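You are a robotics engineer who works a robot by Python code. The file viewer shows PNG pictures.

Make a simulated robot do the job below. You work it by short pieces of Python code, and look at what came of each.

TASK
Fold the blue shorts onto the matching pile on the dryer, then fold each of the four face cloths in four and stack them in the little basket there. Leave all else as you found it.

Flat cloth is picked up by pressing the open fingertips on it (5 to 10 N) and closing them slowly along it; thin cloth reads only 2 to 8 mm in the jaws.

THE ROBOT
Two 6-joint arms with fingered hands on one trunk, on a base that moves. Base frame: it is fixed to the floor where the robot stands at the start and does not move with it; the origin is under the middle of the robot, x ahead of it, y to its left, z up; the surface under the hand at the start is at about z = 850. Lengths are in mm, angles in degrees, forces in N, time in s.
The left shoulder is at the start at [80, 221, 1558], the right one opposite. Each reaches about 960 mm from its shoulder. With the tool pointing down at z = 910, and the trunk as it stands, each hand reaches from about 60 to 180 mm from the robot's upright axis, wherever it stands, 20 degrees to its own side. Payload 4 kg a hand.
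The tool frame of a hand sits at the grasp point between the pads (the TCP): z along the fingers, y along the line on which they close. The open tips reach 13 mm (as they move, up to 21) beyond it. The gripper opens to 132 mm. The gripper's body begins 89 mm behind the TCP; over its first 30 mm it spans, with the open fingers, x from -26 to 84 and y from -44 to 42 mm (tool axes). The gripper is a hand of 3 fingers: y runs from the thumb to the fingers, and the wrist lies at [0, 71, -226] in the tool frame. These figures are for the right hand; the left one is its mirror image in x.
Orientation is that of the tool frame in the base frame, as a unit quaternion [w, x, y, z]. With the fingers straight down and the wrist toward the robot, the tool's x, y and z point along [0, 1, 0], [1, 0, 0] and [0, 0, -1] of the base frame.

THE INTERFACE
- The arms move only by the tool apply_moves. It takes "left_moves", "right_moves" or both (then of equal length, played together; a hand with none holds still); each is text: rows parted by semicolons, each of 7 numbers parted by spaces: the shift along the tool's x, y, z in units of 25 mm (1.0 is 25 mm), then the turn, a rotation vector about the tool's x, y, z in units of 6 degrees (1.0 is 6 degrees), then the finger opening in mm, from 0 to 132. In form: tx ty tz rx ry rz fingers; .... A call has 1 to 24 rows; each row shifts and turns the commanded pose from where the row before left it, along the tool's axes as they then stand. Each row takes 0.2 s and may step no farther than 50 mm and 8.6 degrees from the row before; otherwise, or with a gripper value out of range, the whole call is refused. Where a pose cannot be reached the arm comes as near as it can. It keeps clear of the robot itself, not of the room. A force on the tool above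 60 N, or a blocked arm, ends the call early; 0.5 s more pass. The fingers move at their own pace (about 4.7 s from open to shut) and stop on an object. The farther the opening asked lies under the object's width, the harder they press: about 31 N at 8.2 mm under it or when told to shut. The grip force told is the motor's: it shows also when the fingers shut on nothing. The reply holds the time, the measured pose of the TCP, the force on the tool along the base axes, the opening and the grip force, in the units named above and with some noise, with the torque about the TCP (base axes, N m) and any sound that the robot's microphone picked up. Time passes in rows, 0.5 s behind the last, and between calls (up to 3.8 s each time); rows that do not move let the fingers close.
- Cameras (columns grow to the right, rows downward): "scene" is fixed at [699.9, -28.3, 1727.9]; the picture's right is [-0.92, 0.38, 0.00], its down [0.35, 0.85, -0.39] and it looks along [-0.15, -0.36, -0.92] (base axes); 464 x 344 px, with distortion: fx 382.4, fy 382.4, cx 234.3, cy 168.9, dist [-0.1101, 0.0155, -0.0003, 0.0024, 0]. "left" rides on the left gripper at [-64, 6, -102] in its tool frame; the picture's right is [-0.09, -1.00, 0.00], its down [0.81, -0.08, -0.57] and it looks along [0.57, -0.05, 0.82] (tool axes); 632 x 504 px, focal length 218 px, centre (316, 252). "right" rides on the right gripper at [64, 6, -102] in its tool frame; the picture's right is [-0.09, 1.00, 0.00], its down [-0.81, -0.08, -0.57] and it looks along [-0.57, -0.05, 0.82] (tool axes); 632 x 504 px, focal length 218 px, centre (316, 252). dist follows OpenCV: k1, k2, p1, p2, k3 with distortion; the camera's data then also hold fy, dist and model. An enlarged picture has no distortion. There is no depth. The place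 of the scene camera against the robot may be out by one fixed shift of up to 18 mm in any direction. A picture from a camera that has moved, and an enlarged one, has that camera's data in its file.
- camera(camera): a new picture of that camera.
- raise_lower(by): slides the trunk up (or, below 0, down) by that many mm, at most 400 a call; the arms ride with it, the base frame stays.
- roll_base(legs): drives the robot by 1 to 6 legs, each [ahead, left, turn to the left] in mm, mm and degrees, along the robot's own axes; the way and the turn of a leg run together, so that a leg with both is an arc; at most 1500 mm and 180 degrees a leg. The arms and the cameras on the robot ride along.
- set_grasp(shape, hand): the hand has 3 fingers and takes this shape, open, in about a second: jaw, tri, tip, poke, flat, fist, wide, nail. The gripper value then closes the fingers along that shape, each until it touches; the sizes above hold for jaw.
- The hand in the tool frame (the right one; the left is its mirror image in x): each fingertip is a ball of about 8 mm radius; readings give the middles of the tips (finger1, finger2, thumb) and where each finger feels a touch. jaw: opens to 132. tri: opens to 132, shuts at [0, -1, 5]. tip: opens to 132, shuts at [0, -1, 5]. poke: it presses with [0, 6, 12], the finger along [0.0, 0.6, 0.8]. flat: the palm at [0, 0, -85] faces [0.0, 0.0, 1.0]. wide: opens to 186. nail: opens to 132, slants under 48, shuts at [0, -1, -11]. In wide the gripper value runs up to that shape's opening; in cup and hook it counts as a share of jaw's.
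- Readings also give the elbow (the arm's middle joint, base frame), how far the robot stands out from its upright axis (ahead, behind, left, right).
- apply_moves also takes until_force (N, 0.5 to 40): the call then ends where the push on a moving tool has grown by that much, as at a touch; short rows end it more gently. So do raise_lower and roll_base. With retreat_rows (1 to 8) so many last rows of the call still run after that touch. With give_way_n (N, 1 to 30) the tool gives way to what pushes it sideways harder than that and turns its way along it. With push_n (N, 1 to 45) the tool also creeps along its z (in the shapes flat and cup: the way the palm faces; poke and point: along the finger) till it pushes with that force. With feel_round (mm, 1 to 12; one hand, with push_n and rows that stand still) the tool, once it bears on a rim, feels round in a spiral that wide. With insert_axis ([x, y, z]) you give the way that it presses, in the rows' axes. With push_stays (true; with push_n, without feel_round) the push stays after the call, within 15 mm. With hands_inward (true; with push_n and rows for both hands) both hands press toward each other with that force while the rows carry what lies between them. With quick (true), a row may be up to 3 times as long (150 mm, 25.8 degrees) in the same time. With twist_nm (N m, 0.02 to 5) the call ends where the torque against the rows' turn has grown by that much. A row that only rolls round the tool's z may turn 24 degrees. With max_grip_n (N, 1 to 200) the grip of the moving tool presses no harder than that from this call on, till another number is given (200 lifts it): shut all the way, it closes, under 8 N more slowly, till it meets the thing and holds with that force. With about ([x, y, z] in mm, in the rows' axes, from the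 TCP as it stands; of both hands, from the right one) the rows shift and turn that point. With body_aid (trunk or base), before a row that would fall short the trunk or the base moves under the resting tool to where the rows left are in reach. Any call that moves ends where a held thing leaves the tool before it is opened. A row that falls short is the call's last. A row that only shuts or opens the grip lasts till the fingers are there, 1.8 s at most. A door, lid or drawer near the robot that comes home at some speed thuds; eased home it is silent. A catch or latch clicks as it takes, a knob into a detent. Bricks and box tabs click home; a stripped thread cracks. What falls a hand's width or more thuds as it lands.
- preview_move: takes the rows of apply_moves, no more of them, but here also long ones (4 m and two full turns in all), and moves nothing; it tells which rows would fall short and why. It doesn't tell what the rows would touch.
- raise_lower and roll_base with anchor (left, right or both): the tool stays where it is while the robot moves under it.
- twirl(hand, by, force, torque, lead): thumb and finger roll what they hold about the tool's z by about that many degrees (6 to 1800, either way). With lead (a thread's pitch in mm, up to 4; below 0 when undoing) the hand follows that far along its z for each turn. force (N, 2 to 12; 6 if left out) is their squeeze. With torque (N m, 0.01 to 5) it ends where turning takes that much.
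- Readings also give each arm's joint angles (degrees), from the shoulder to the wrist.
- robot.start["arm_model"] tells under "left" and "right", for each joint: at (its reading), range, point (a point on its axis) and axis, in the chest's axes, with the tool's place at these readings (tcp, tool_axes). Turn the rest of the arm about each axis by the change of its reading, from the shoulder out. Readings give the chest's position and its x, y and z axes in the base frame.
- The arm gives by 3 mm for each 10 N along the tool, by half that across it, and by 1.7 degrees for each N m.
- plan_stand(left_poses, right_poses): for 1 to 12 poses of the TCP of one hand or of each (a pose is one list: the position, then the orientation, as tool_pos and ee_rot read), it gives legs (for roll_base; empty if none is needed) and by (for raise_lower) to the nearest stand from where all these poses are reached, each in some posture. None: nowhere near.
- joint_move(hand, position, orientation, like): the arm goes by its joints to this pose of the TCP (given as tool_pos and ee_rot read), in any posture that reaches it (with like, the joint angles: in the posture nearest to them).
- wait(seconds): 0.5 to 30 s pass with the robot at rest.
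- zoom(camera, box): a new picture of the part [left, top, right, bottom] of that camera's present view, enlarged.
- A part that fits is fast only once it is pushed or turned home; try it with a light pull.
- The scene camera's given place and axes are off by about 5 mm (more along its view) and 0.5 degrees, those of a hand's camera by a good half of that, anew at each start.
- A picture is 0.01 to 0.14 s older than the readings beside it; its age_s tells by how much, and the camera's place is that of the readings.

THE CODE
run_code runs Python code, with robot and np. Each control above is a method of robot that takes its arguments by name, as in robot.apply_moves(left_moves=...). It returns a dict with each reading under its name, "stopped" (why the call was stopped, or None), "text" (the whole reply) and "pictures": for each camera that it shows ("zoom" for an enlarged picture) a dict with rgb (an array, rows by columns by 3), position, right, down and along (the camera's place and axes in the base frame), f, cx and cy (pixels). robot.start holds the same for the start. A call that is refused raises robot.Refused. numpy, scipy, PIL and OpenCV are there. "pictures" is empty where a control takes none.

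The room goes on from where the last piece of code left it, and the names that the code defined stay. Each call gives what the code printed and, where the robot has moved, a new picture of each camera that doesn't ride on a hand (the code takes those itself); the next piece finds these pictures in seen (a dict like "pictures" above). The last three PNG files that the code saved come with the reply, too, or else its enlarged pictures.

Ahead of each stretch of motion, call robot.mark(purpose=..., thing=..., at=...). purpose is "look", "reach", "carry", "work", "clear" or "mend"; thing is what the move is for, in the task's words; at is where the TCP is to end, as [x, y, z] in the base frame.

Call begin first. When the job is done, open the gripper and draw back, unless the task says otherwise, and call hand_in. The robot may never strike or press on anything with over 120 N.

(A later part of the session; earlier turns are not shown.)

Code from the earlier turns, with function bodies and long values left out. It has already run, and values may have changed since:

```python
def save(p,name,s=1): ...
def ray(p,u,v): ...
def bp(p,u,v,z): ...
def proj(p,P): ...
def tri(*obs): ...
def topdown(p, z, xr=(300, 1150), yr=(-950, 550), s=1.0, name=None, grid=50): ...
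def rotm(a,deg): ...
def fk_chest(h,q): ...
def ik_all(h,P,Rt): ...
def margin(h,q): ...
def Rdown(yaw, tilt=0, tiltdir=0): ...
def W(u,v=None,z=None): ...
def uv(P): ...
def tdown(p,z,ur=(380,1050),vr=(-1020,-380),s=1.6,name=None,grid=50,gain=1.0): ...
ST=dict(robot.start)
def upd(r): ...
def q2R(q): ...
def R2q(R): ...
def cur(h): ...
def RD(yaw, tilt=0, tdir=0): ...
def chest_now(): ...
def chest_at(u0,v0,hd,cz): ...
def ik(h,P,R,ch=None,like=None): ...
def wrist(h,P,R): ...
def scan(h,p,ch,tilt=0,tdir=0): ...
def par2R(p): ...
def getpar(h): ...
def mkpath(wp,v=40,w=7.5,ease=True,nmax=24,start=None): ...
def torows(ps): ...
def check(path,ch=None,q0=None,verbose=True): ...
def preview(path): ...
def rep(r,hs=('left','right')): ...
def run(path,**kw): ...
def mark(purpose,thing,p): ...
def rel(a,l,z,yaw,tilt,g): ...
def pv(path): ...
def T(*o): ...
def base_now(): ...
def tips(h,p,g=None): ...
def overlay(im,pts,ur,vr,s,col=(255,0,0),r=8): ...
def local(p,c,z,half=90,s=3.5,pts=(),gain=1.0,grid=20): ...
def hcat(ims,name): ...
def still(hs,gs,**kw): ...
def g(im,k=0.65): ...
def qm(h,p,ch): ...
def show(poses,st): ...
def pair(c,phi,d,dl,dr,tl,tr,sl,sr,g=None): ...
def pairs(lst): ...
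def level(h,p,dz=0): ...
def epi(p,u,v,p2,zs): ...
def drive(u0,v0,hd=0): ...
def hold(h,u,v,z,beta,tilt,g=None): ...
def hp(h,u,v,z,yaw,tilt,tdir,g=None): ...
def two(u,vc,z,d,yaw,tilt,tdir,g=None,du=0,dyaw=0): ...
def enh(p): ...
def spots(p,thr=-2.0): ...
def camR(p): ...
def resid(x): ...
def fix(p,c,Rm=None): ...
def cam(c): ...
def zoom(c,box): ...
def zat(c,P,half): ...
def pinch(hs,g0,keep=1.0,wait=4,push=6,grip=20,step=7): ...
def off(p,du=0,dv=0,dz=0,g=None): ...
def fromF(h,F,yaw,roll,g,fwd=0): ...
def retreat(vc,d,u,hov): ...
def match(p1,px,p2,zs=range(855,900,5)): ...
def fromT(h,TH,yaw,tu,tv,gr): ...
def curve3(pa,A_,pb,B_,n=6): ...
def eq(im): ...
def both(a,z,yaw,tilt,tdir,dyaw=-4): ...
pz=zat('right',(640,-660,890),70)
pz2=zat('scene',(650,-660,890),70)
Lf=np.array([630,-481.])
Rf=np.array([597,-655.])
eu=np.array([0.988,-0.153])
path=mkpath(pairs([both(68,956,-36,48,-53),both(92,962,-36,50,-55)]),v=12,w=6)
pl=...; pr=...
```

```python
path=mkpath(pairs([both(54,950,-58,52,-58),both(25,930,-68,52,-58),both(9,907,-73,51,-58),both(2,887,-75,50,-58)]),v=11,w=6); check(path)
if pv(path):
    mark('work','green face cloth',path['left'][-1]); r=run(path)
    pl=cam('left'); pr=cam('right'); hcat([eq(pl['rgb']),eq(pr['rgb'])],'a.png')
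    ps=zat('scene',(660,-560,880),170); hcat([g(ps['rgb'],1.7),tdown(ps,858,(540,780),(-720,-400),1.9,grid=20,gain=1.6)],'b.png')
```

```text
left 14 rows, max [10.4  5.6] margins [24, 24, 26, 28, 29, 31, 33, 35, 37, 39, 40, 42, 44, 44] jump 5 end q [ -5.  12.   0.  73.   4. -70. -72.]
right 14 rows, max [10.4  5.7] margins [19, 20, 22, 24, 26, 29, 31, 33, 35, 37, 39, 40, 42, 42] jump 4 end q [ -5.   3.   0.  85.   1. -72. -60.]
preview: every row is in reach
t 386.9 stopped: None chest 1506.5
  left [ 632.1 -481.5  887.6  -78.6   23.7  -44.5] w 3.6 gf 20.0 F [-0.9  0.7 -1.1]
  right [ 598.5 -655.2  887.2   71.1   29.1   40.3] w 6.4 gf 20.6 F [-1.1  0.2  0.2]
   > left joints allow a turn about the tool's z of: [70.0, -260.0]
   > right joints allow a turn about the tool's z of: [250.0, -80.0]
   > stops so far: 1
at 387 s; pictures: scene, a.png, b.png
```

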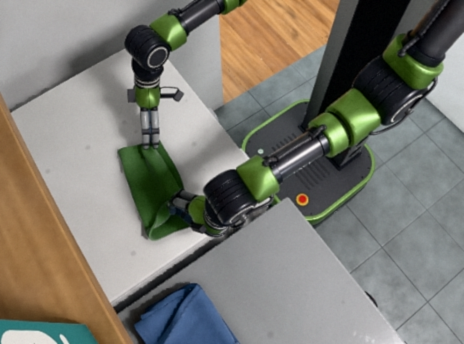

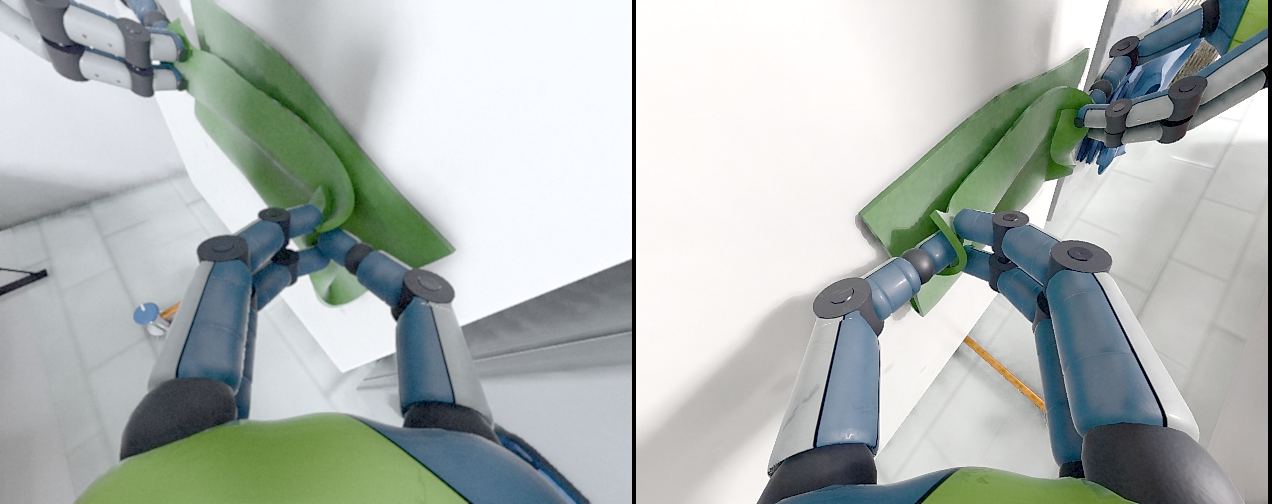

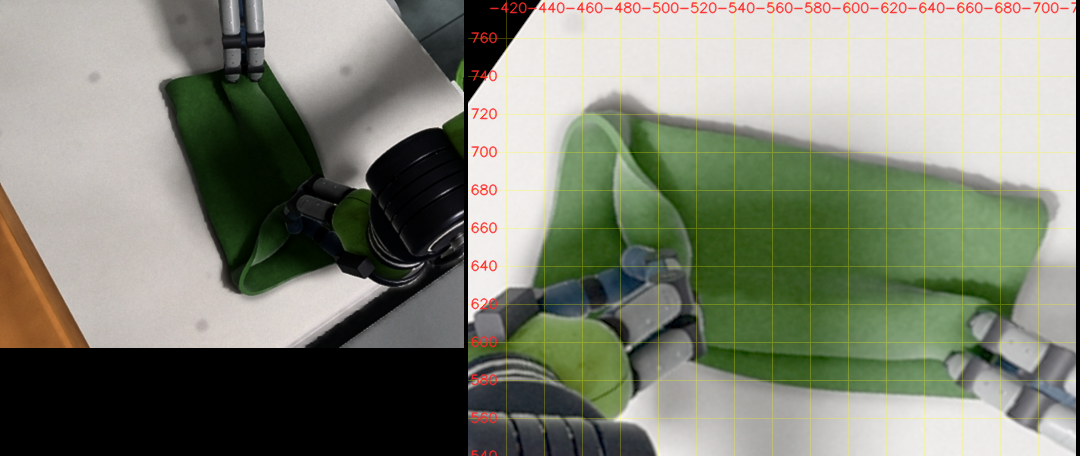

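```python
pL=getpar('left'); pR=getpar('right')
path=mkpath({'left':[hp('left',617,-453,888,-74,50,-60,28),hp('left',598,-428,910,-58,49,-52,32),hp('left',606,-470,962,12,43,-25,50),hp('left',635,-560,955,82,24,0,60)],
             'right':[hp('right',581,-682,888,-68,50,-54,28),hp('right',560,-704,910,-52,49,-46,32),hp('right',560,-745,965,5,50,-24,36),hp('right',590,-775,1010,58,46,-12,36)]},v=22,w=7.6,nmax=48)
check(path)
if pv(path):
    mark('clear','green face cloth',path['left'][-1])
    still(('left','right'),[26,26,26]); r=run(path)
    pl=cam('left'); pr=zat('right',(640,-570,865),170); ps=zat('scene',(640,-570,865),170)
    hcat([tdown(pl,858,(530,770),(-740,-400),2.3,grid=20,gain=1.6)],'a.png'); hcat([tdown(pr,858,(530,770),(-740,-400),2.3,grid=20,gain=1.6)],'b.png');hcat([g(ps['rgb'],1.5),g(pr['rgb'],1.4)],'c.png')
```

```text
left 24 rows, max [20.8  7.3] margins [44, 42, 39, 34, 29, 25, 22, 19, 16, 14, 14, 14, 14, 16, 17, 19, 22, 25, 28, 31, 34, 38, 41, 42] jump 8 end q [-19.  15.   0.  83.  35. -73.  87.]
right 24 rows, max [19.8  7.1] margins [42, 41, 38, 33, 29, 26, 24, 22, 21, 20, 19, 18, 17, 16, 15, 15, 15, 15, 15, 16, 17, 19, 20, 20] jump 6 end q [ 14.  -3.   0. 108.  46. -94.  38.]
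preview: every row is in reach
t 389.1 stopped: None chest 1506.5
  left [ 632.1 -481.6  887.8  -78.6   23.7  -44.4] w 26.6 gf 0.0 F [-0.5  0.6 -1.3]
  right [ 599.2 -655.3  886.5   71.1   29.1   40.3] w 25.6 gf 0.0 F [-0.8  0.2  0. ]
   > left_mean force: [-0.78, 0.47, -1.22]
   > right_mean force: [-0.86, -0.15, 0.09]
   > left joints allow a turn about the tool's z of: [70.0, -260.0]
   > right joints allow a turn about the tool's z of: [250.0, -80.0]
   > stops so far: 1
t 395.2 stopped: None chest 1506.5
  left [ 634.4 -560.5  954.2   81.7   24.     0.3] w 59.6 gf 0.1 F [-0.5  0.3 -1.2]
  right [ 590.3 -775.8 1009.3  -58.    45.3    9.9] w 34.8 gf 0.0 F [-1.1  0.6 -0.4]
   > left joints allow a turn about the tool's z of: [280.0, -60.0]
   > right joints allow a turn about the tool's z of: [110.0, -220.0]
   > stops so far: 1
at 395 s; pictures: scene, a.png, b.png, c.png
```

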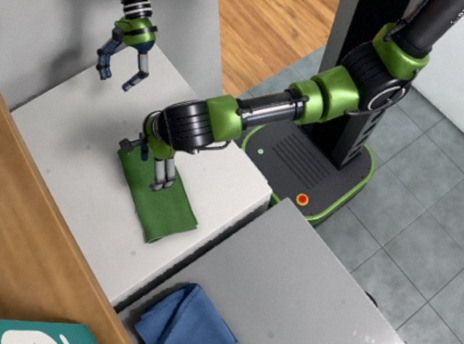

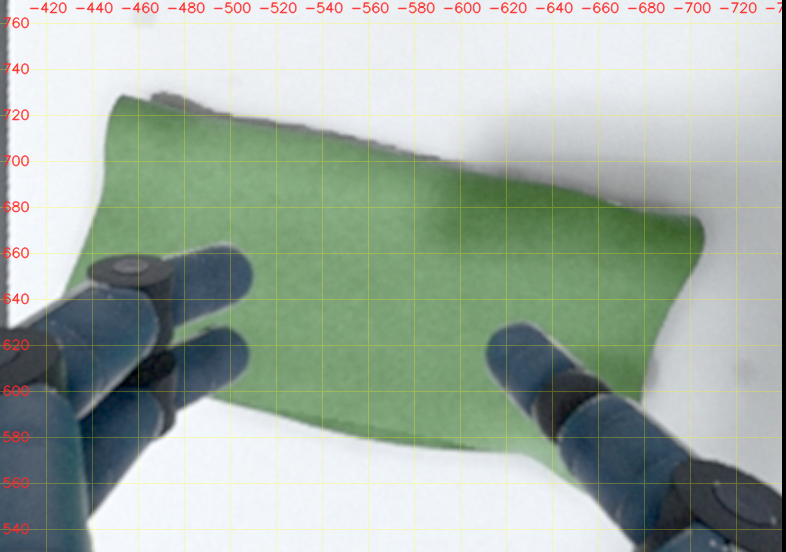

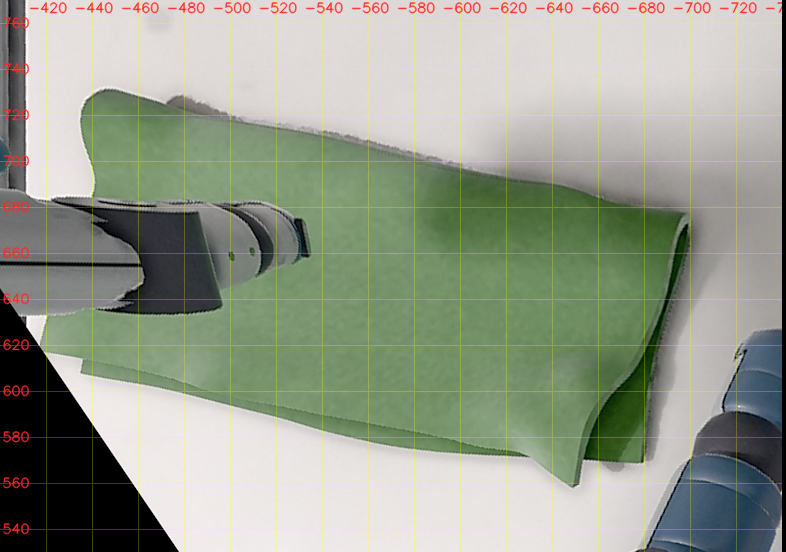

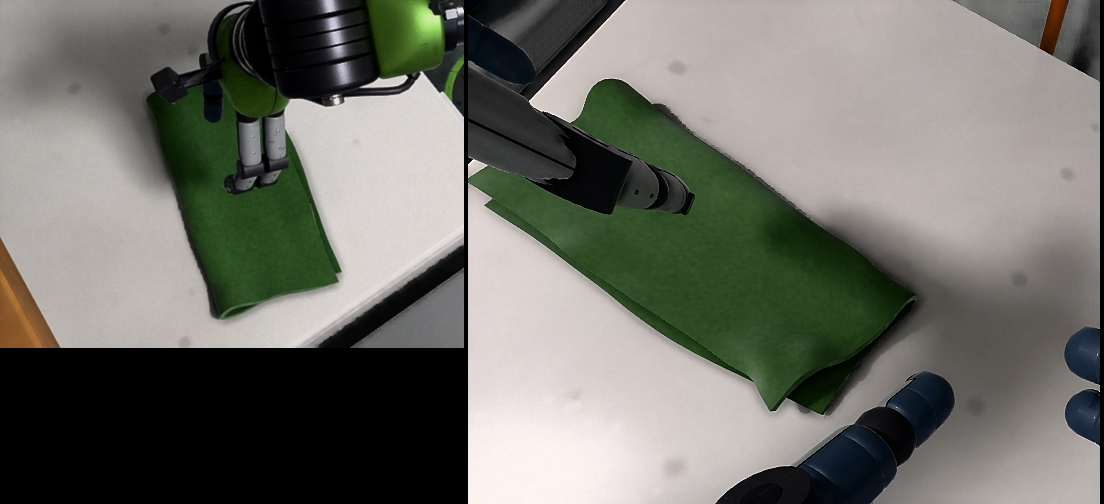

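```python
P=level('left',(640,-563,875,78,19.5,-4,60)); print(P.round(1),[uv(t).round() for t in tips('left',P)])
path=mkpath({'left':[off(P,-1,1,22),tuple(P)]},v=18,w=6); check(path)
mark('reach','middle of the green face cloth',P); r=run(path)
r=pinch(('left',),60,keep=0,push=7,grip=15)
pl=zat('left',(642,-563,865),120); pr=zat('right',(640,-565,865),150); ps=zat('scene',(640,-565,865),160)
hcat([g(pl['rgb'],1.5),g(pr['rgb'],1.4)],'a.png'); hcat([g(ps['rgb'],1.5)],'b.png')
```

```text
[ 640.  -563.   875.    78.    20.3   -0.4   60. ] [array([ 638., -523.,  869.]), array([ 660., -528.,  877.]), array([ 634., -600.,  869.])]
left 7 rows, max [15.3  1.6] margins [42, 41, 42, 43, 45, 47, 48] jump 4 end q [-18.  20.   0.  63.  38. -67.  77.]
t 397.1 stopped: None chest 1506.5
  left [ 640.7 -563.   874.6   78.    20.4   -0.5] w 59.6 gf 0.1 F [ 0.4 -0.2 -0.8]
   > left joints allow a turn about the tool's z of: [270.0, -70.0]
   > stops so far: 1
t 402.3 stopped: None chest 1506.5
  left [ 645.4 -562.8  869.2   78.2   20.6   -0.4] w 18.8 gf 15.6 F [-0.6  1.7  7.2]
   > left_mean force: [-0.56, 0.81, 5.64]
   > right_mean force: [-1.24, 0.37, -0.35]
   > left joints allow a turn about the tool's z of: [270.0, -60.0]
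   > stops so far: 1
[[[-12.1, 12.9, 2.7], [12.6, 15.8, 3.2], [-0.4, -10.6, 0.6]]]
at 402 s; pictures: scene, a.png, b.png
```

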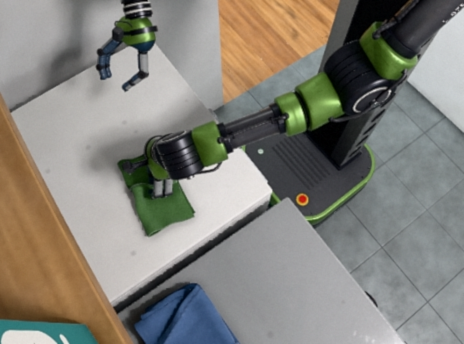

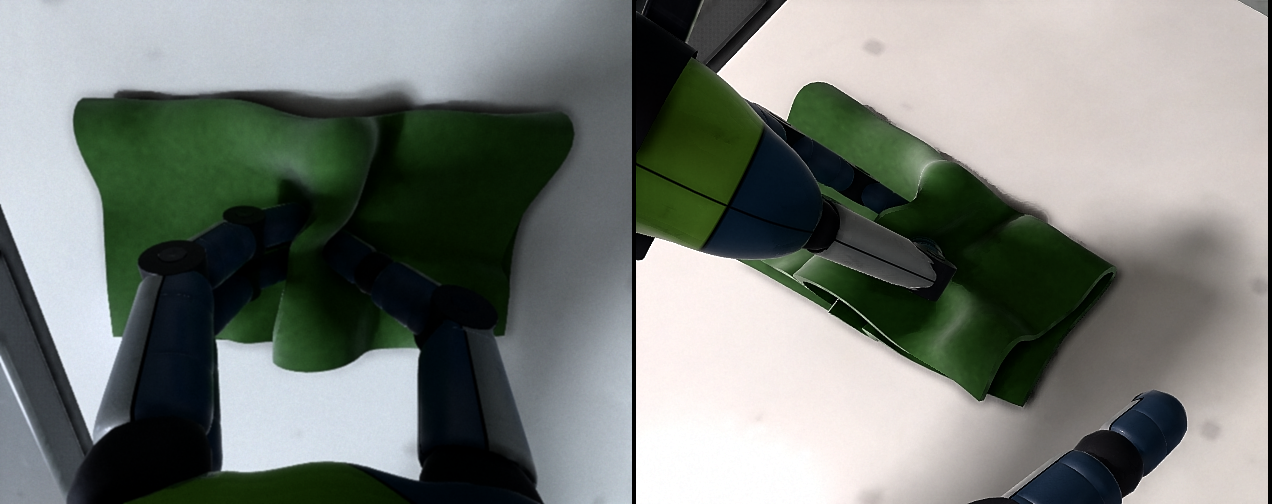

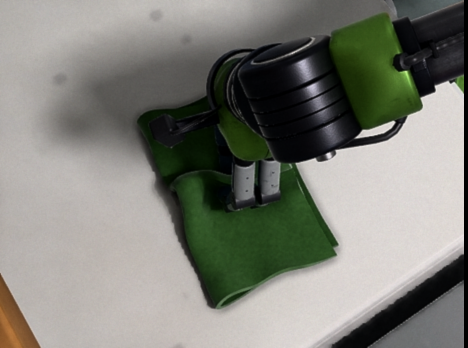

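```python
for v0 in (-40,0):
    print('v0',v0)
    show([('left',(815,-98,1045,90,30,-18,0)),('left',(825,-14,976,90,27,-27,0)),('left',(825,42,935,90,27,-25,0)),('left',(828,100,915,90,27,-2,0)),('left',(640,180,869,90,2,0,36)),('right',(637,90,869,-90,2,0,36)),('right',(637,90,930,-90,12,0,36)),('left',(640,190,930,90,12,0,36))],(24,v0,1,1377))
```

```text
v0 -40
(24, -40, 1, 1377)  l:45(e64) l:42(e49) l:40(e43) l:42(e51) l:11(e78) r:38(e62) r:35(e79) l:9(e93)
v0 0
(24, 0, 1, 1377)  l:49(e60) l:45(e48) l:40(e42) l:45(e51) l:14(e79) r:34(e67) r:32(e84) l:12(e94)
at 402 s; pictures: none, as the robot has not moved
```

```python
path=mkpath({'left':[(646,-563,900,78,21,0,0),(640,-580,1000,83,26,0,0),(622,-625,1172,90,38,0,0)],
             'right':[(588,-780,1018,-57,45,10,36),(580,-795,1050,-57,48,10,36),(570,-818,1092,-57,52,10,36)]},v=22,w=6)
check(path)
if pv(path):
    mark('work','green face cloth',path['left'][-1]); r=run(path)
    print(uv(ST['right_elbow']).round())
    if not r['stopped'] and ST['left_finger opening' if 'left_finger opening' in ST else [k for k in ST if 'left' in k and 'open' in k][0]]>6:
        robot.mark(purpose='carry',thing='green face cloth',at=[float(round(x)) for x in W((829,-85,1040))])
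        r=drive(25,-25)
        r=robot.raise_lower(by=-130); rep(r)
    pl=cam('left'); pr=cam('right'); hcat([g(pl['rgb'],1.5),g(pr['rgb'],1.4)],'a.png')
```

```text
left 17 rows, max [20.5  1.8] margins [48, 46, 44, 42, 41, 41, 40, 39, 39, 38, 37, 36, 36, 35, 35, 34, 34] jump 5 end q [-29.  18.   0. 112.  21. -80. 109.]
right 17 rows, max [7.6 0.8] margins [20, 19, 18, 17, 17, 16, 16, 15, 15, 14, 14, 13, 13, 13, 12, 12, 12] jump 1 end q [  23.   -4.    0.  120.   50. -103.   36.]
preview: every row is in reach
t 406.6 stopped: None chest 1506.5
  left [ 621.8 -625.3 1167.7   90.1   37.9   -0.2] w 12.2 gf 15.0 F [ 0.8  0.2 -2. ]
  right [ 570.8 -818.6 1091.   -56.9   51.6   10. ] w 34.8 gf 0.0 F [-1.2  0.7 -0.8]
   > left joints allow a turn about the tool's z of: [50.0, -50.0]
   > right joints allow a turn about the tool's z of: [120.0, -210.0]
   > stops so far: 1
[ 120. -796. 1130.]
Traceback (most recent call last):
  File "code141", line 7, in <module>
    if not r['stopped'] and ST['left_finger opening' if 'left_finger opening' in ST else [k for k in ST if 'left' in k and 'open' in k][0]]>6:
                                                                                         ~~~~~~~~~~~~~~~~~~~~~~~~~~~~~~~~~~~~~~~~~~~~~~^^^
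IndexError: list index out of range
at 407 s; pictures: scene
```

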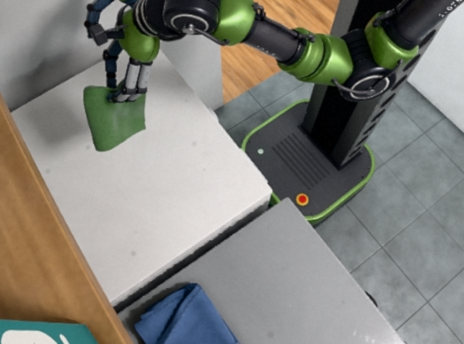

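```python
robot.mark(purpose='carry',thing='green face cloth',at=[float(round(x)) for x in W((829,-85,1040))])
r=drive(25,-25)
if not r['stopped']:
    r=robot.raise_lower(by=-130); rep(r)
pl=cam('left'); pr=cam('right'); hcat([g(pl['rgb'],1.5),g(pr['rgb'],1.4)],'a.png')
```

```text
t 410.0 stopped: None chest 1506.5
  left [ 621.1  -95.9 1167.5   88.    37.9   -1.3] w 12.2 gf 14.6 F [ 1.5 -0.6 -2.1]
  right [ 563.4 -287.1 1090.9  -59.    51.9    8.2] w 34.8 gf 0.0 F [-0.8  0.5 -0.1]
   > stops so far: 1
base [ 25.3 -19.3   0. ]
t 412.2 stopped: None chest 1376.6
  left [ 621.2  -93.7 1038.4   88.2   37.8   -1.4] w 12.2 gf 15.5 F [ 0.5  0.3 -1.3]
  right [ 563.6 -284.8  961.8  -58.9   51.9    8.3] w 34.8 gf 0.1 F [-0.8  0.6  0.4]
   > stops so far: 1
at 412 s; pictures: scene, a.png
```

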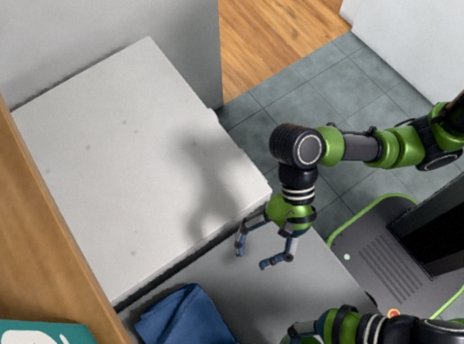

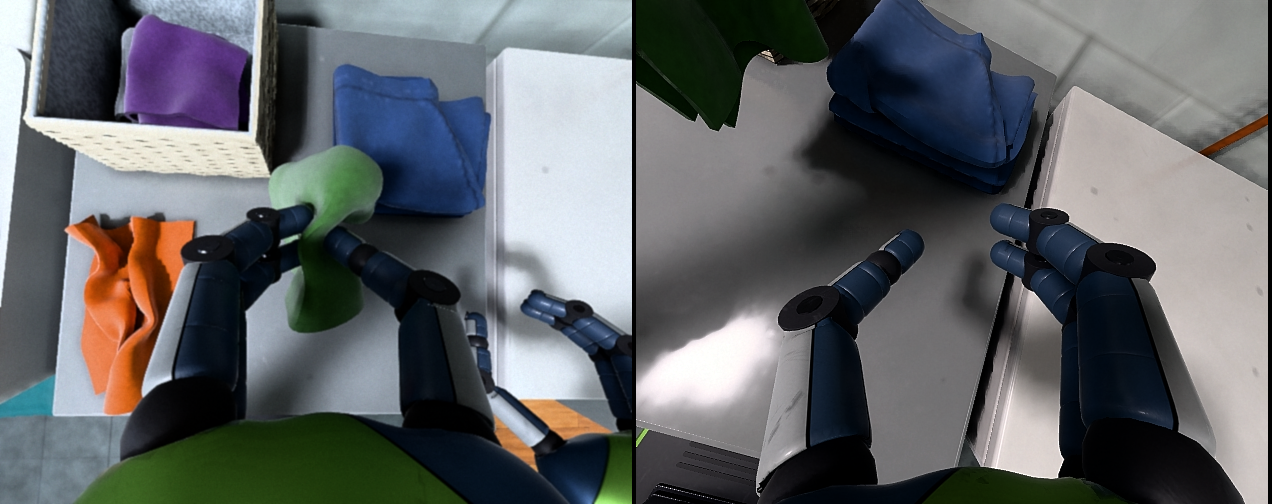

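```python
plA=zat('left',(830,66,895),110)
path=mkpath({'left':[(720,-102,1043,90,34,-10,0),(815,-96,1038,90,30,-18,0),(828,-77,1026,90,29,-21,0),(826,-50,1003,90,28,-24,0),(825,-14,977,90,27,-27,0)]},v=18,w=6)
check(path)
if pv(path):
    mark('carry','green face cloth',(827,98,918)); r=run(path)
    pl=cam('left'); plB=zat('left',(830,66,895),110)
    hcat([g(pl['rgb'],1.5)],'a.png'); hcat([g(plA['rgb'],1.6),g(plB['rgb'],1.6)],'b.png')
```

```text
left 19 rows, max [17.6  2.2] margins [35, 36, 37, 38, 39, 40, 41, 42, 43, 44, 45, 46, 46, 46, 45, 44, 44, 43, 43] jump 6 end q [ -4.  44.   0.  51.  69. -72.  74.]
preview: every row is in reach
t 416.8 stopped: None chest 1376.6
  left [825.4 -13.5 976.4  90.   27.  -26.8] w 12.4 gf 15.5 F [ 0.2 -1.   0.3]
   > left joints allow a turn about the tool's z of: [270.0, -70.0]
   > stops so far: 1
at 417 s; pictures: scene, a.png, b.png
```

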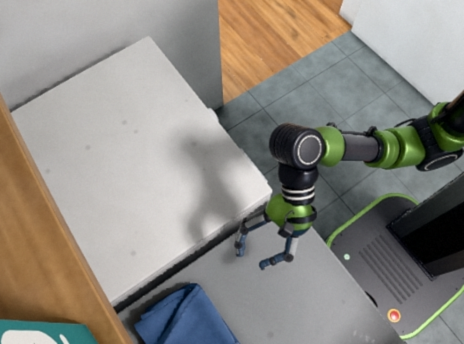

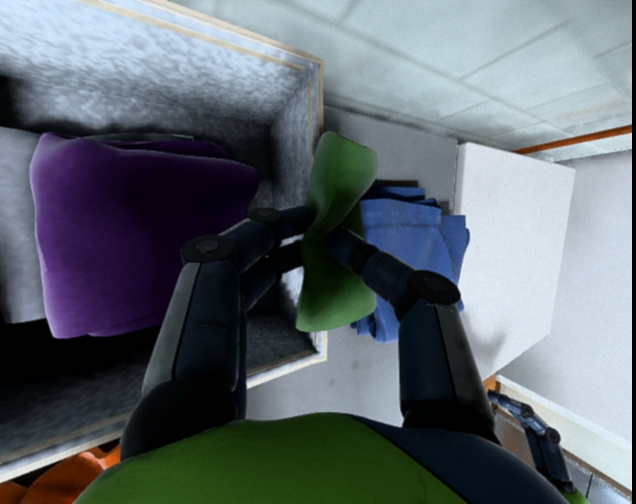

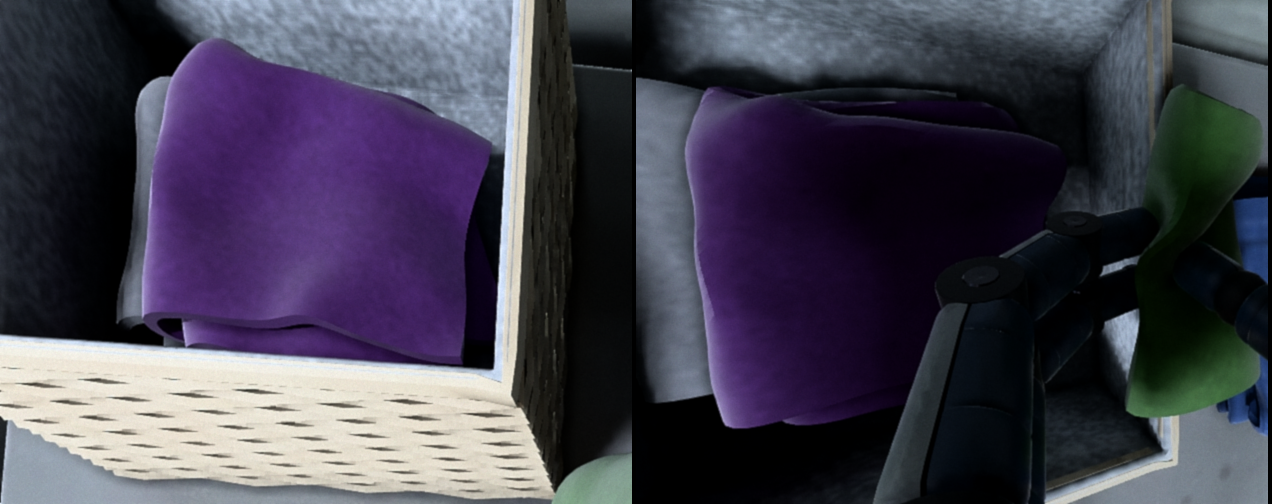

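```python
print('near-left',T((plA,146,316),(plB,724-636,425)))
print('far-left',T((plA,205,42),(plB,705-636,100)),T((plA,215,42),(plB,760-636,98)))
print('far-right',T((plA,488,143),(plB,1060-636,150)))
print(uv(plA['position']),uv(plB['position']))
```

```text
near-left (array([772.8, 127.6, 903.9]), [1.2, 1.2])
far-left (array([882.1, 108.7, 913.4]), [4.1, 4.1]) (array([883. , 100.3, 913.5]), [0.1, 0.1])
far-right (array([879.6,  -2.2, 885.3]), [0.5, 0.5])
[ 609.37678994  -84.65041484 1161.79938002] [ 839.44104214   47.06191295 1084.81883646]
at 417 s; pictures: none, as the robot has not moved
```

```python
path=mkpath({'left':[(825,18,951,90,27,-27,0),(825,42,937,90,27,-25,0),(826,70,928,90,27,-18,0),(827,100,924,90,27,-4,0)]},v=12,w=5)
check(path)
if pv(path):
    r=run(path)
    pl=cam('left'); pz=zoom('left',(200,90,520,350)); hcat([g(pl['rgb'],1.6),g(pz['rgb'],1.8)],'a.png')
    hcat([tdown(pl,905,(720,950),(-50,180),2.8,grid=20,gain=1.8)],'b.png')
```

```text
left 14 rows, max [10.8  4.5] margins [42, 42, 42, 42, 41, 41, 41, 40, 40, 40, 41, 41, 41, 41] jump 5 end q [ -1.  41.   0.  55.  46. -74.  77.]
preview: every row is in reach
t 421.6 stopped: None chest 1376.6
  left [827.2  99.9 923.8  90.1  27.   -4.1] w 12.4 gf 15.4 F [ 1.  -0.5 -0.3]
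   > left joints allow a turn about the tool's z of: [270.0, -70.0]
   > stops so far: 1
at 422 s; pictures: scene, a.png, b.png
```

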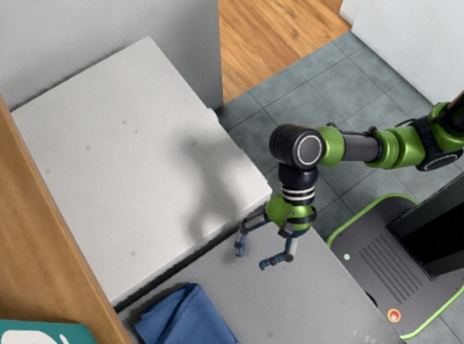

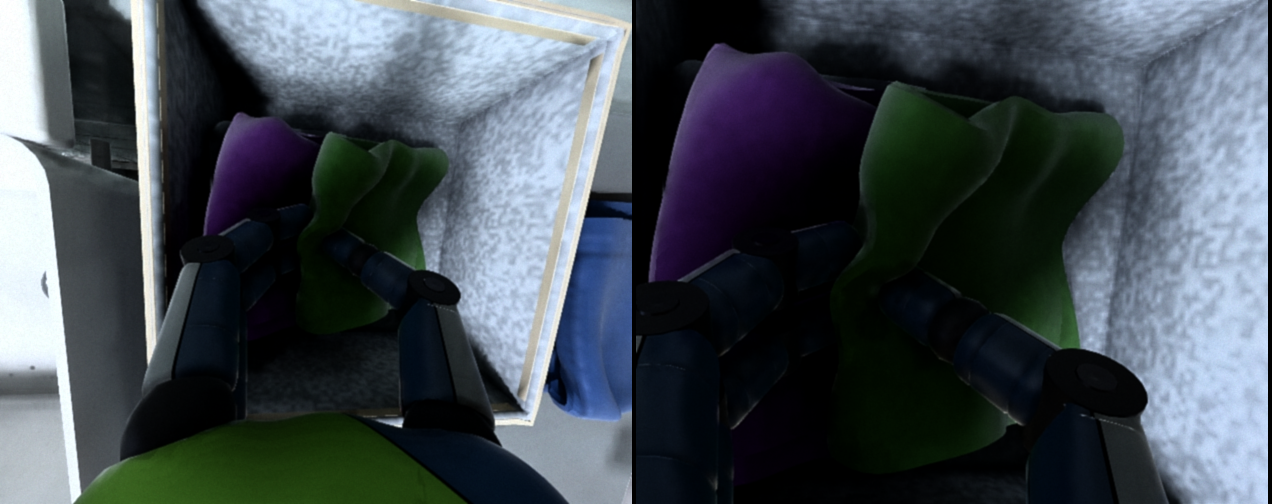

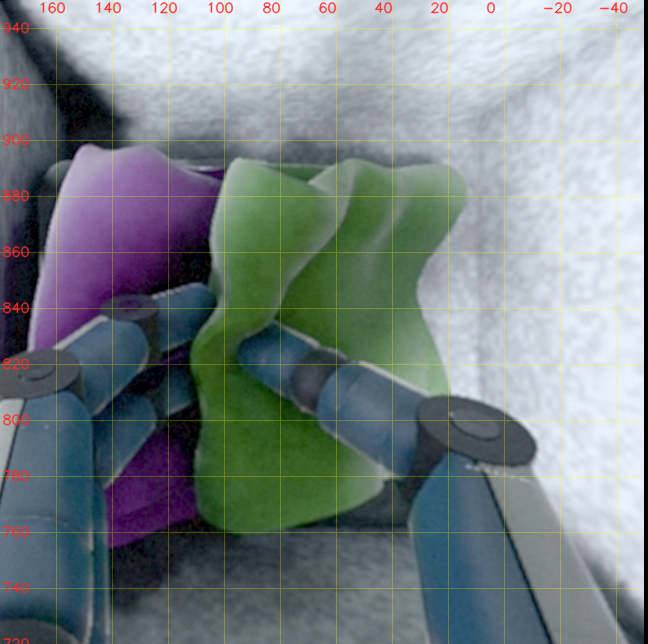

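```python
path=mkpath({'left':[(827,115,925,90,27,6,0)]},v=6,w=4); check(path)
r=run(path)
pl=cam('left'); pz=zoom('left',(190,90,510,350)); hcat([g(pl['rgb'],1.6),g(pz['rgb'],1.9)],'a.png')
hcat([tdown(pl,905,(720,950),(-50,180),2.8,grid=20,gain=1.8)],'b.png')
```

```text
left 5 rows, max [4.7 3.1] margins [41, 41, 41, 41, 41] jump 4 end q [ -3.  41.   0.  58.  34. -74.  81.]
t 423.2 stopped: None chest 1376.6
  left [826.7 113.4 924.6  89.8  26.9   6. ] w 12.4 gf 14.8 F [ 0.5 -2.5 -0.5]
   > left joints allow a turn about the tool's z of: [90.0, -70.0]
   > stops so far: 1
at 423 s; pictures: scene, a.png, b.png
```

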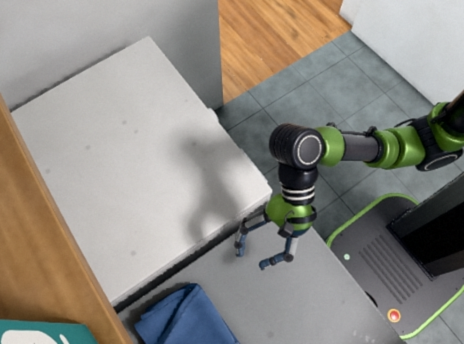

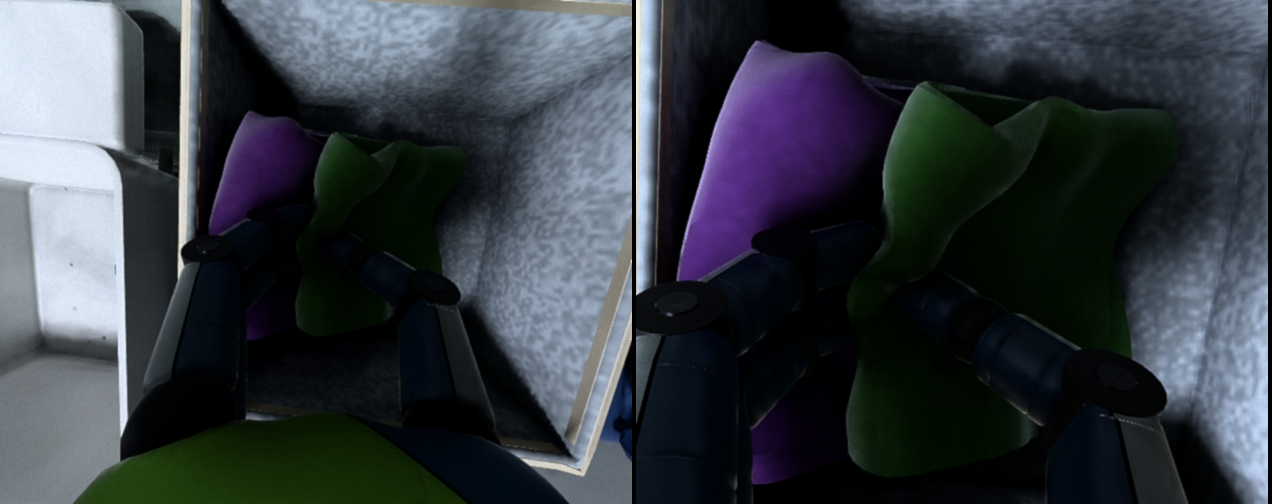

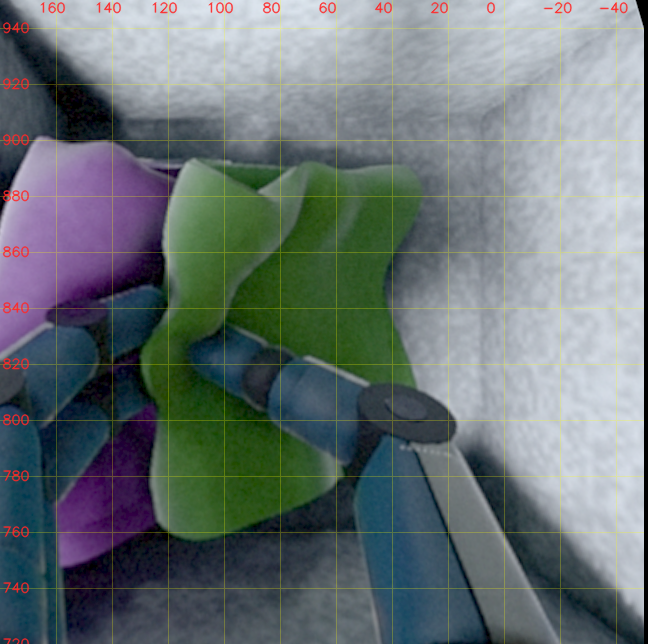

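```python
hcat([tdown(pl,950,(700,960),(-60,200),2.4,grid=20,gain=1.5)],'b.png')
for q in ((183,20),(180,150),(177,235)): print(uv(bp(pl,*q,950)).round(1))
print('right near corner',uv(bp(pl,583,470,950)).round(1))
```

```text
[913.7 178.2 950. ]
[862.6 178.7 950. ]
[824.3 179.6 950. ]
right near corner [729.7 -29.8 950. ]
at 423 s; pictures: b.png
```

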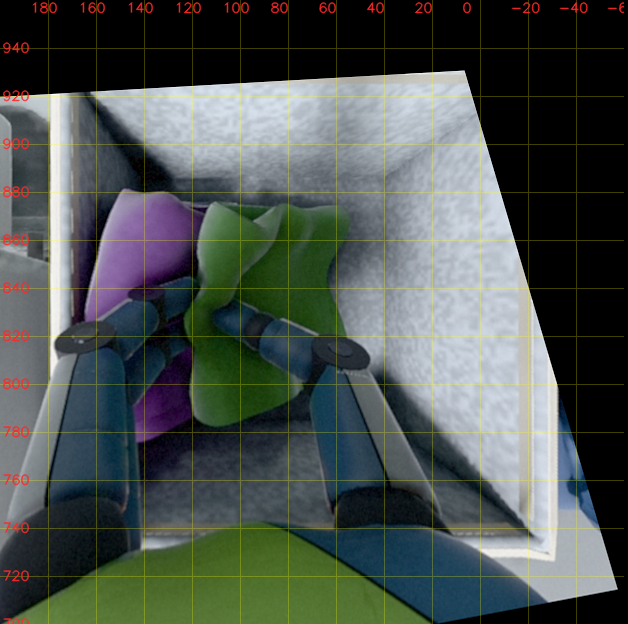

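```python
p0=getpar('left')
path0={'left':np.array([p0,off(p0,0,-2,0,24),off(p0,0,-4,0,24),off(p0,0,-4,0,24),off(p0,0,-4,0,24)])}
path=mkpath({'left':[(826,122,936,90,27,14,25),(822,132,952,90,27,18,25),(808,126,982,90,28,12,28),(772,105,1020,90,28,2,32)]},v=14,w=5,start={'left':path0['left'][-1]}); check(path)
mark('clear','green face cloth',path['left'][-1])
r=run(path0); 
path=mkpath({'left':[(826,122,936,90,27,14,25),(822,132,952,90,27,18,25),(808,126,982,90,28,12,28),(772,105,1020,90,28,2,32)]},v=14,w=5)
if pv(path):
    r=run(path)
    pl=cam('left'); pz=zat('left',(830,80,905),120); hcat([g(pl['rgb'],1.5),g(pz['rgb'],1.6)],'a.png')
    hcat([tdown(pz,905,(720,950),(-50,190),2.8,grid=20,gain=1.8)],'b.png'); p1=zat('left',(590,140,860),110); hcat([g(p1['rgb'],1.3)],'c.png')
```

```text
left 12 rows, max [13.   4.2] margins [41, 40, 39, 37, 35, 33, 31, 29, 28, 26, 25, 25] jump 5 end q [ -3.  34.   0.  85.  37. -89.  92.]
t 424.6 stopped: None chest 1376.6
  left [826.8 110.1 924.2  89.9  26.9   6.1] w 24.4 gf 11.2 F [ 1.1 -1.4 -0.5]
   > left_mean force: [1.51, -1.37, -0.36]
   > right_mean force: [-0.85, 0.59, 0.27]
   > left joints allow a turn about the tool's z of: [90.0, -70.0]
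   > stops so far: 1
preview: every row is in reach
t 427.7 stopped: None chest 1376.6
  left [ 771.4  105.2 1020.1   90.    28.     1.8] w 32.4 gf 0.1 F [ 0.9  0.1 -1.3]
   > left joints allow a turn about the tool's z of: [40.0, -70.0]
   > stops so far: 1
at 428 s; pictures: scene, a.png, b.png, c.png
```

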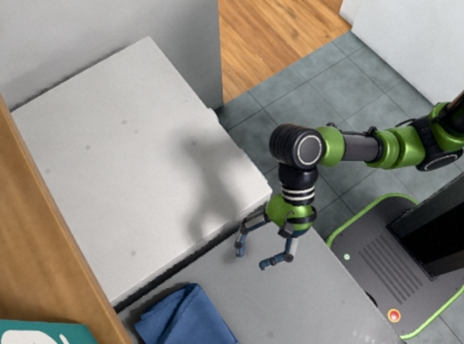

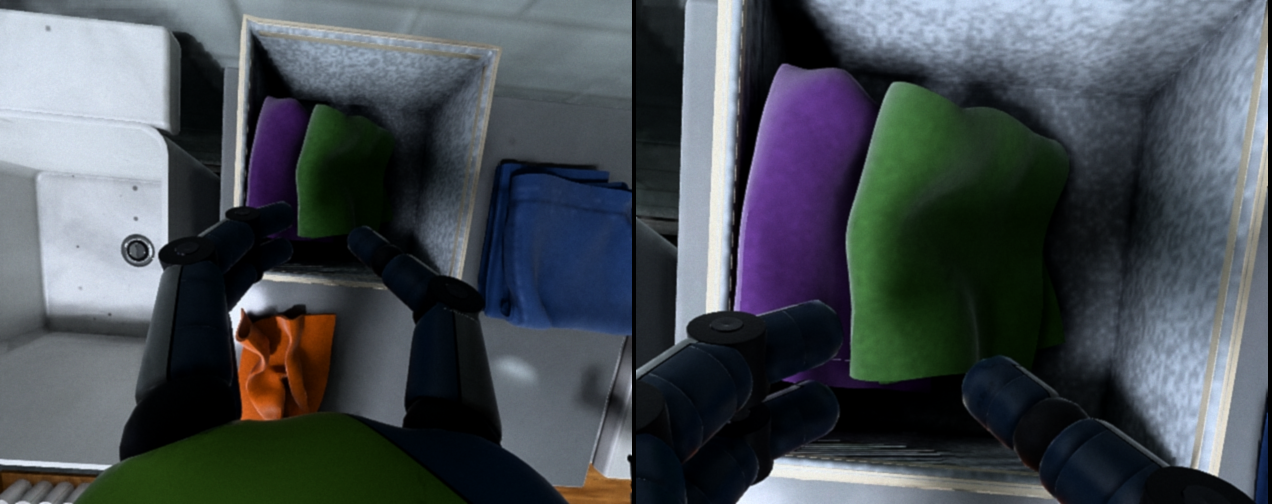

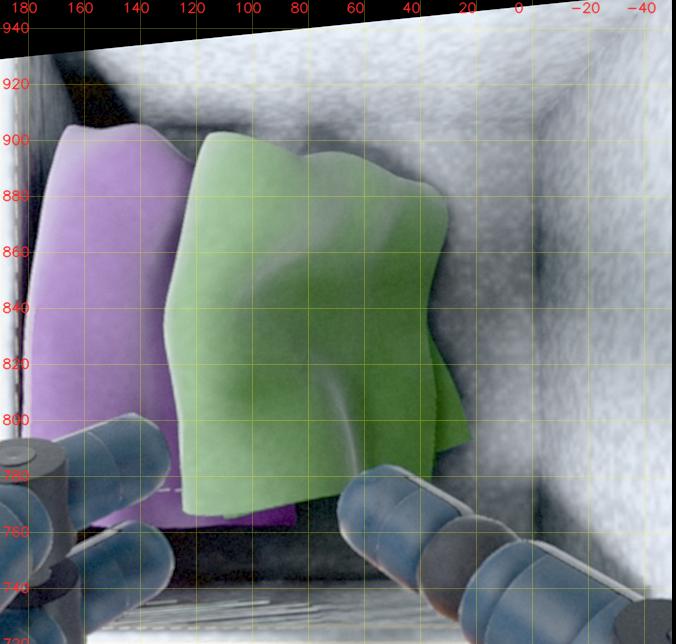

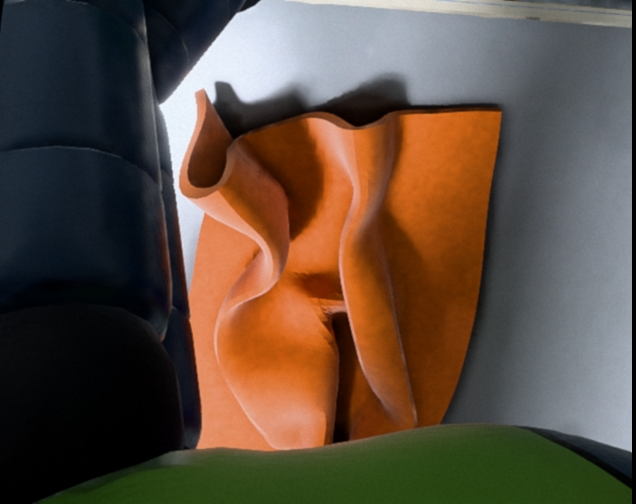

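```python
pz1=zat('left',(860,95,905),75); pz2=zat('left',(790,95,905),75)
hcat([eq(pz1['rgb']),eq(pz2['rgb'])],'a.png')
pzr=zat('right',(800,70,930),130); hcat([eq(pzr['rgb']),g(cam('right')['rgb'],1.3)],'b.png')
print(uv(pz1['position']))
```

```text
[ 780.44621334  110.02542617 1144.79080619]
at 428 s; pictures: a.png, b.png
```

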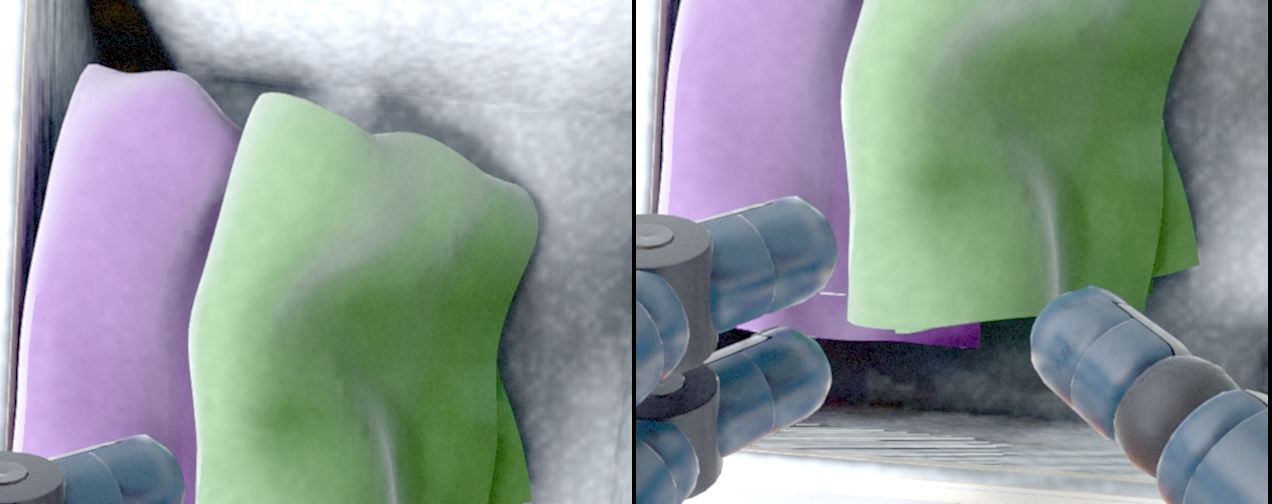

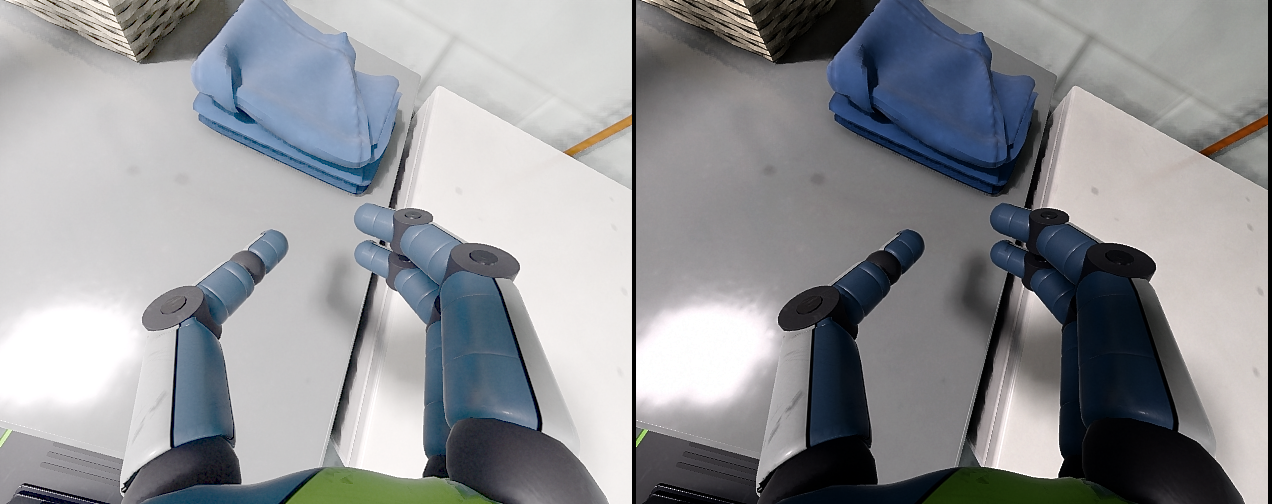

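```python
path=mkpath({'right':[(625,-170,1010,-75,44,16,36),(680,-70,1025,-88,36,22,36)]},v=26,w=7); check(path)
if pv(path):
    mark('look','stack of face cloths in the basket',path['right'][-1]); r=run(path)
    pr=zat('right',(830,100,905),105); pl=zat('left',(830,100,905),105)
    hcat([eq(pl['rgb']),eq(pr['rgb'])],'a.png'); print(uv(pr['position']))
```

```text
right 12 rows, max [24.9  4.1] margins [12, 12, 14, 15, 17, 20, 22, 25, 28, 31, 33, 34] jump 6 end q [ -4.  17.   0. 104.  59. -80.  89.]
preview: every row is in reach
t 431.5 stopped: None chest 1376.6
  right [ 679.8  -71.1 1025.5  -87.9   36.    21.8] w 34.8 gf 0.0 F [-0.8  0.3 -0.4]
   > right joints allow a turn about the tool's z of: [70.0, -60.0]
   > stops so far: 1
[ 676.01090048 -112.82477556 1134.48397568]
at 432 s; pictures: scene, a.png
```

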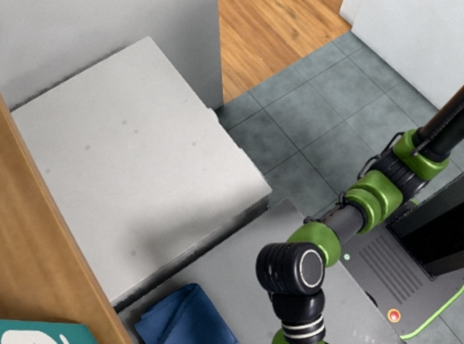

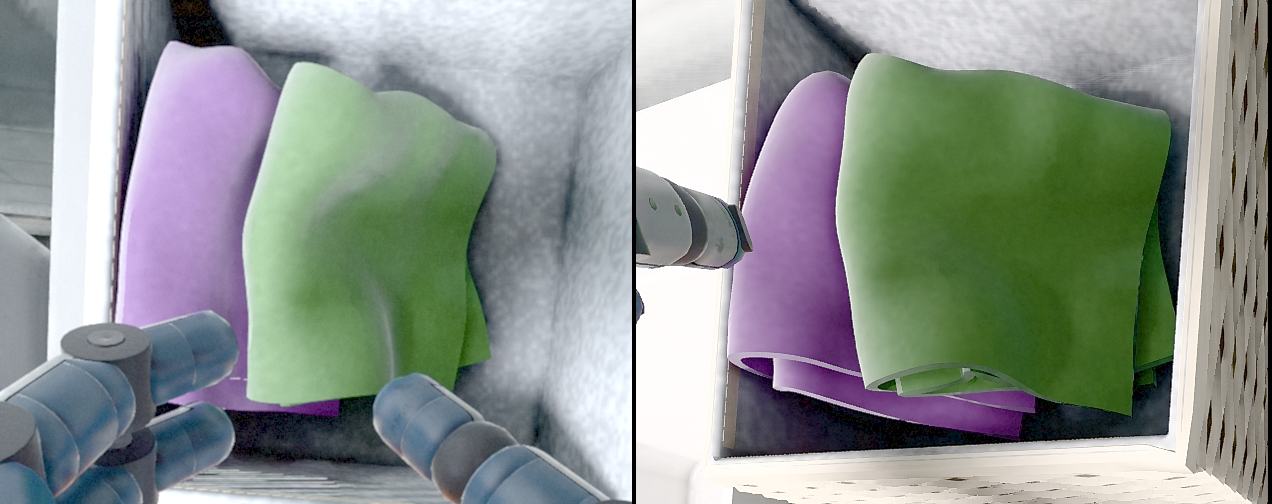

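```python
for n,a,b in (('green near-left',(248,397),(866-636,385)),('green far-left',(297,64),(866-636,55)),('green far-right',(492,140),(1168-636,112)),
              ('green low corner',(490,358),(1175-636,357)),('purple near-right low',(338,415),(1020-636,437)),('purple far-left',(172,43),(820-636,74)),('purple far-left2',(230,46),(830-636,72)),('green mid-left',(244,240),(837-636,215))):
    print(n,T((pl,*a),(pr,*b)))
for z in (870,880,890,900,910,920,930,940): print(z,'green top near-right',uv(bp(pr,1131-636,415,z)).round(),'purple top near-right',uv(bp(pr,1035-636,413,z)).round(),'purple near-left',uv(bp(pr,729-636,357,z)).round())
```

```text
green near-left (array([769.2, 122.8, 924.1]), [0.7, 0.7])
green far-left (array([884.5, 113.6, 942.3]), [1.7, 1.7])
green far-right (array([895.3,  21.9, 871.9]), [0.7, 0.7])
green low corner (array([793.7,  10.4, 871.6]), [1.3, 1.3])
purple near-right low (array([761.1,  81.7, 876.3]), [0.0, 0.0])
purple far-left (array([897.8, 158.6, 926.1]), [4.2, 4.2])
purple far-left2 (array([888.9, 137.6, 938. ]), [0.4, 0.4])
green mid-left (array([827.2, 126.7, 939.9]), [2.8, 2.8])
870 green top near-right [770.  30. 870.] purple top near-right [774.  79. 870.] purple near-left [817. 288. 870.]
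880 green top near-right [766.  25. 880.] purple top near-right [770.  72. 880.] purple near-left [812. 273. 880.]
890 green top near-right [763.  19. 890.] purple top near-right [766.  65. 890.] purple near-left [807. 258. 890.]
900 green top near-right [759.  14. 900.] purple top near-right [763.  57. 900.] purple near-left [801. 243. 900.]
910 green top near-right [756.   9. 910.] purple top near-right [759.  50. 910.] purple near-left [796. 228. 910.]
920 green top near-right [752.   3. 920.] purple top near-right [755.  43. 920.] purple near-left [791. 212. 920.]
930 green top near-right [749.  -2. 930.] purple top near-right [752.  36. 930.] purple near-left [785. 197. 930.]
940 green top near-right [745.  -8. 940.] purple top near-right [748.  28. 940.] purple near-left [780. 182. 940.]
at 432 s; pictures: none, as the robot has not moved
```

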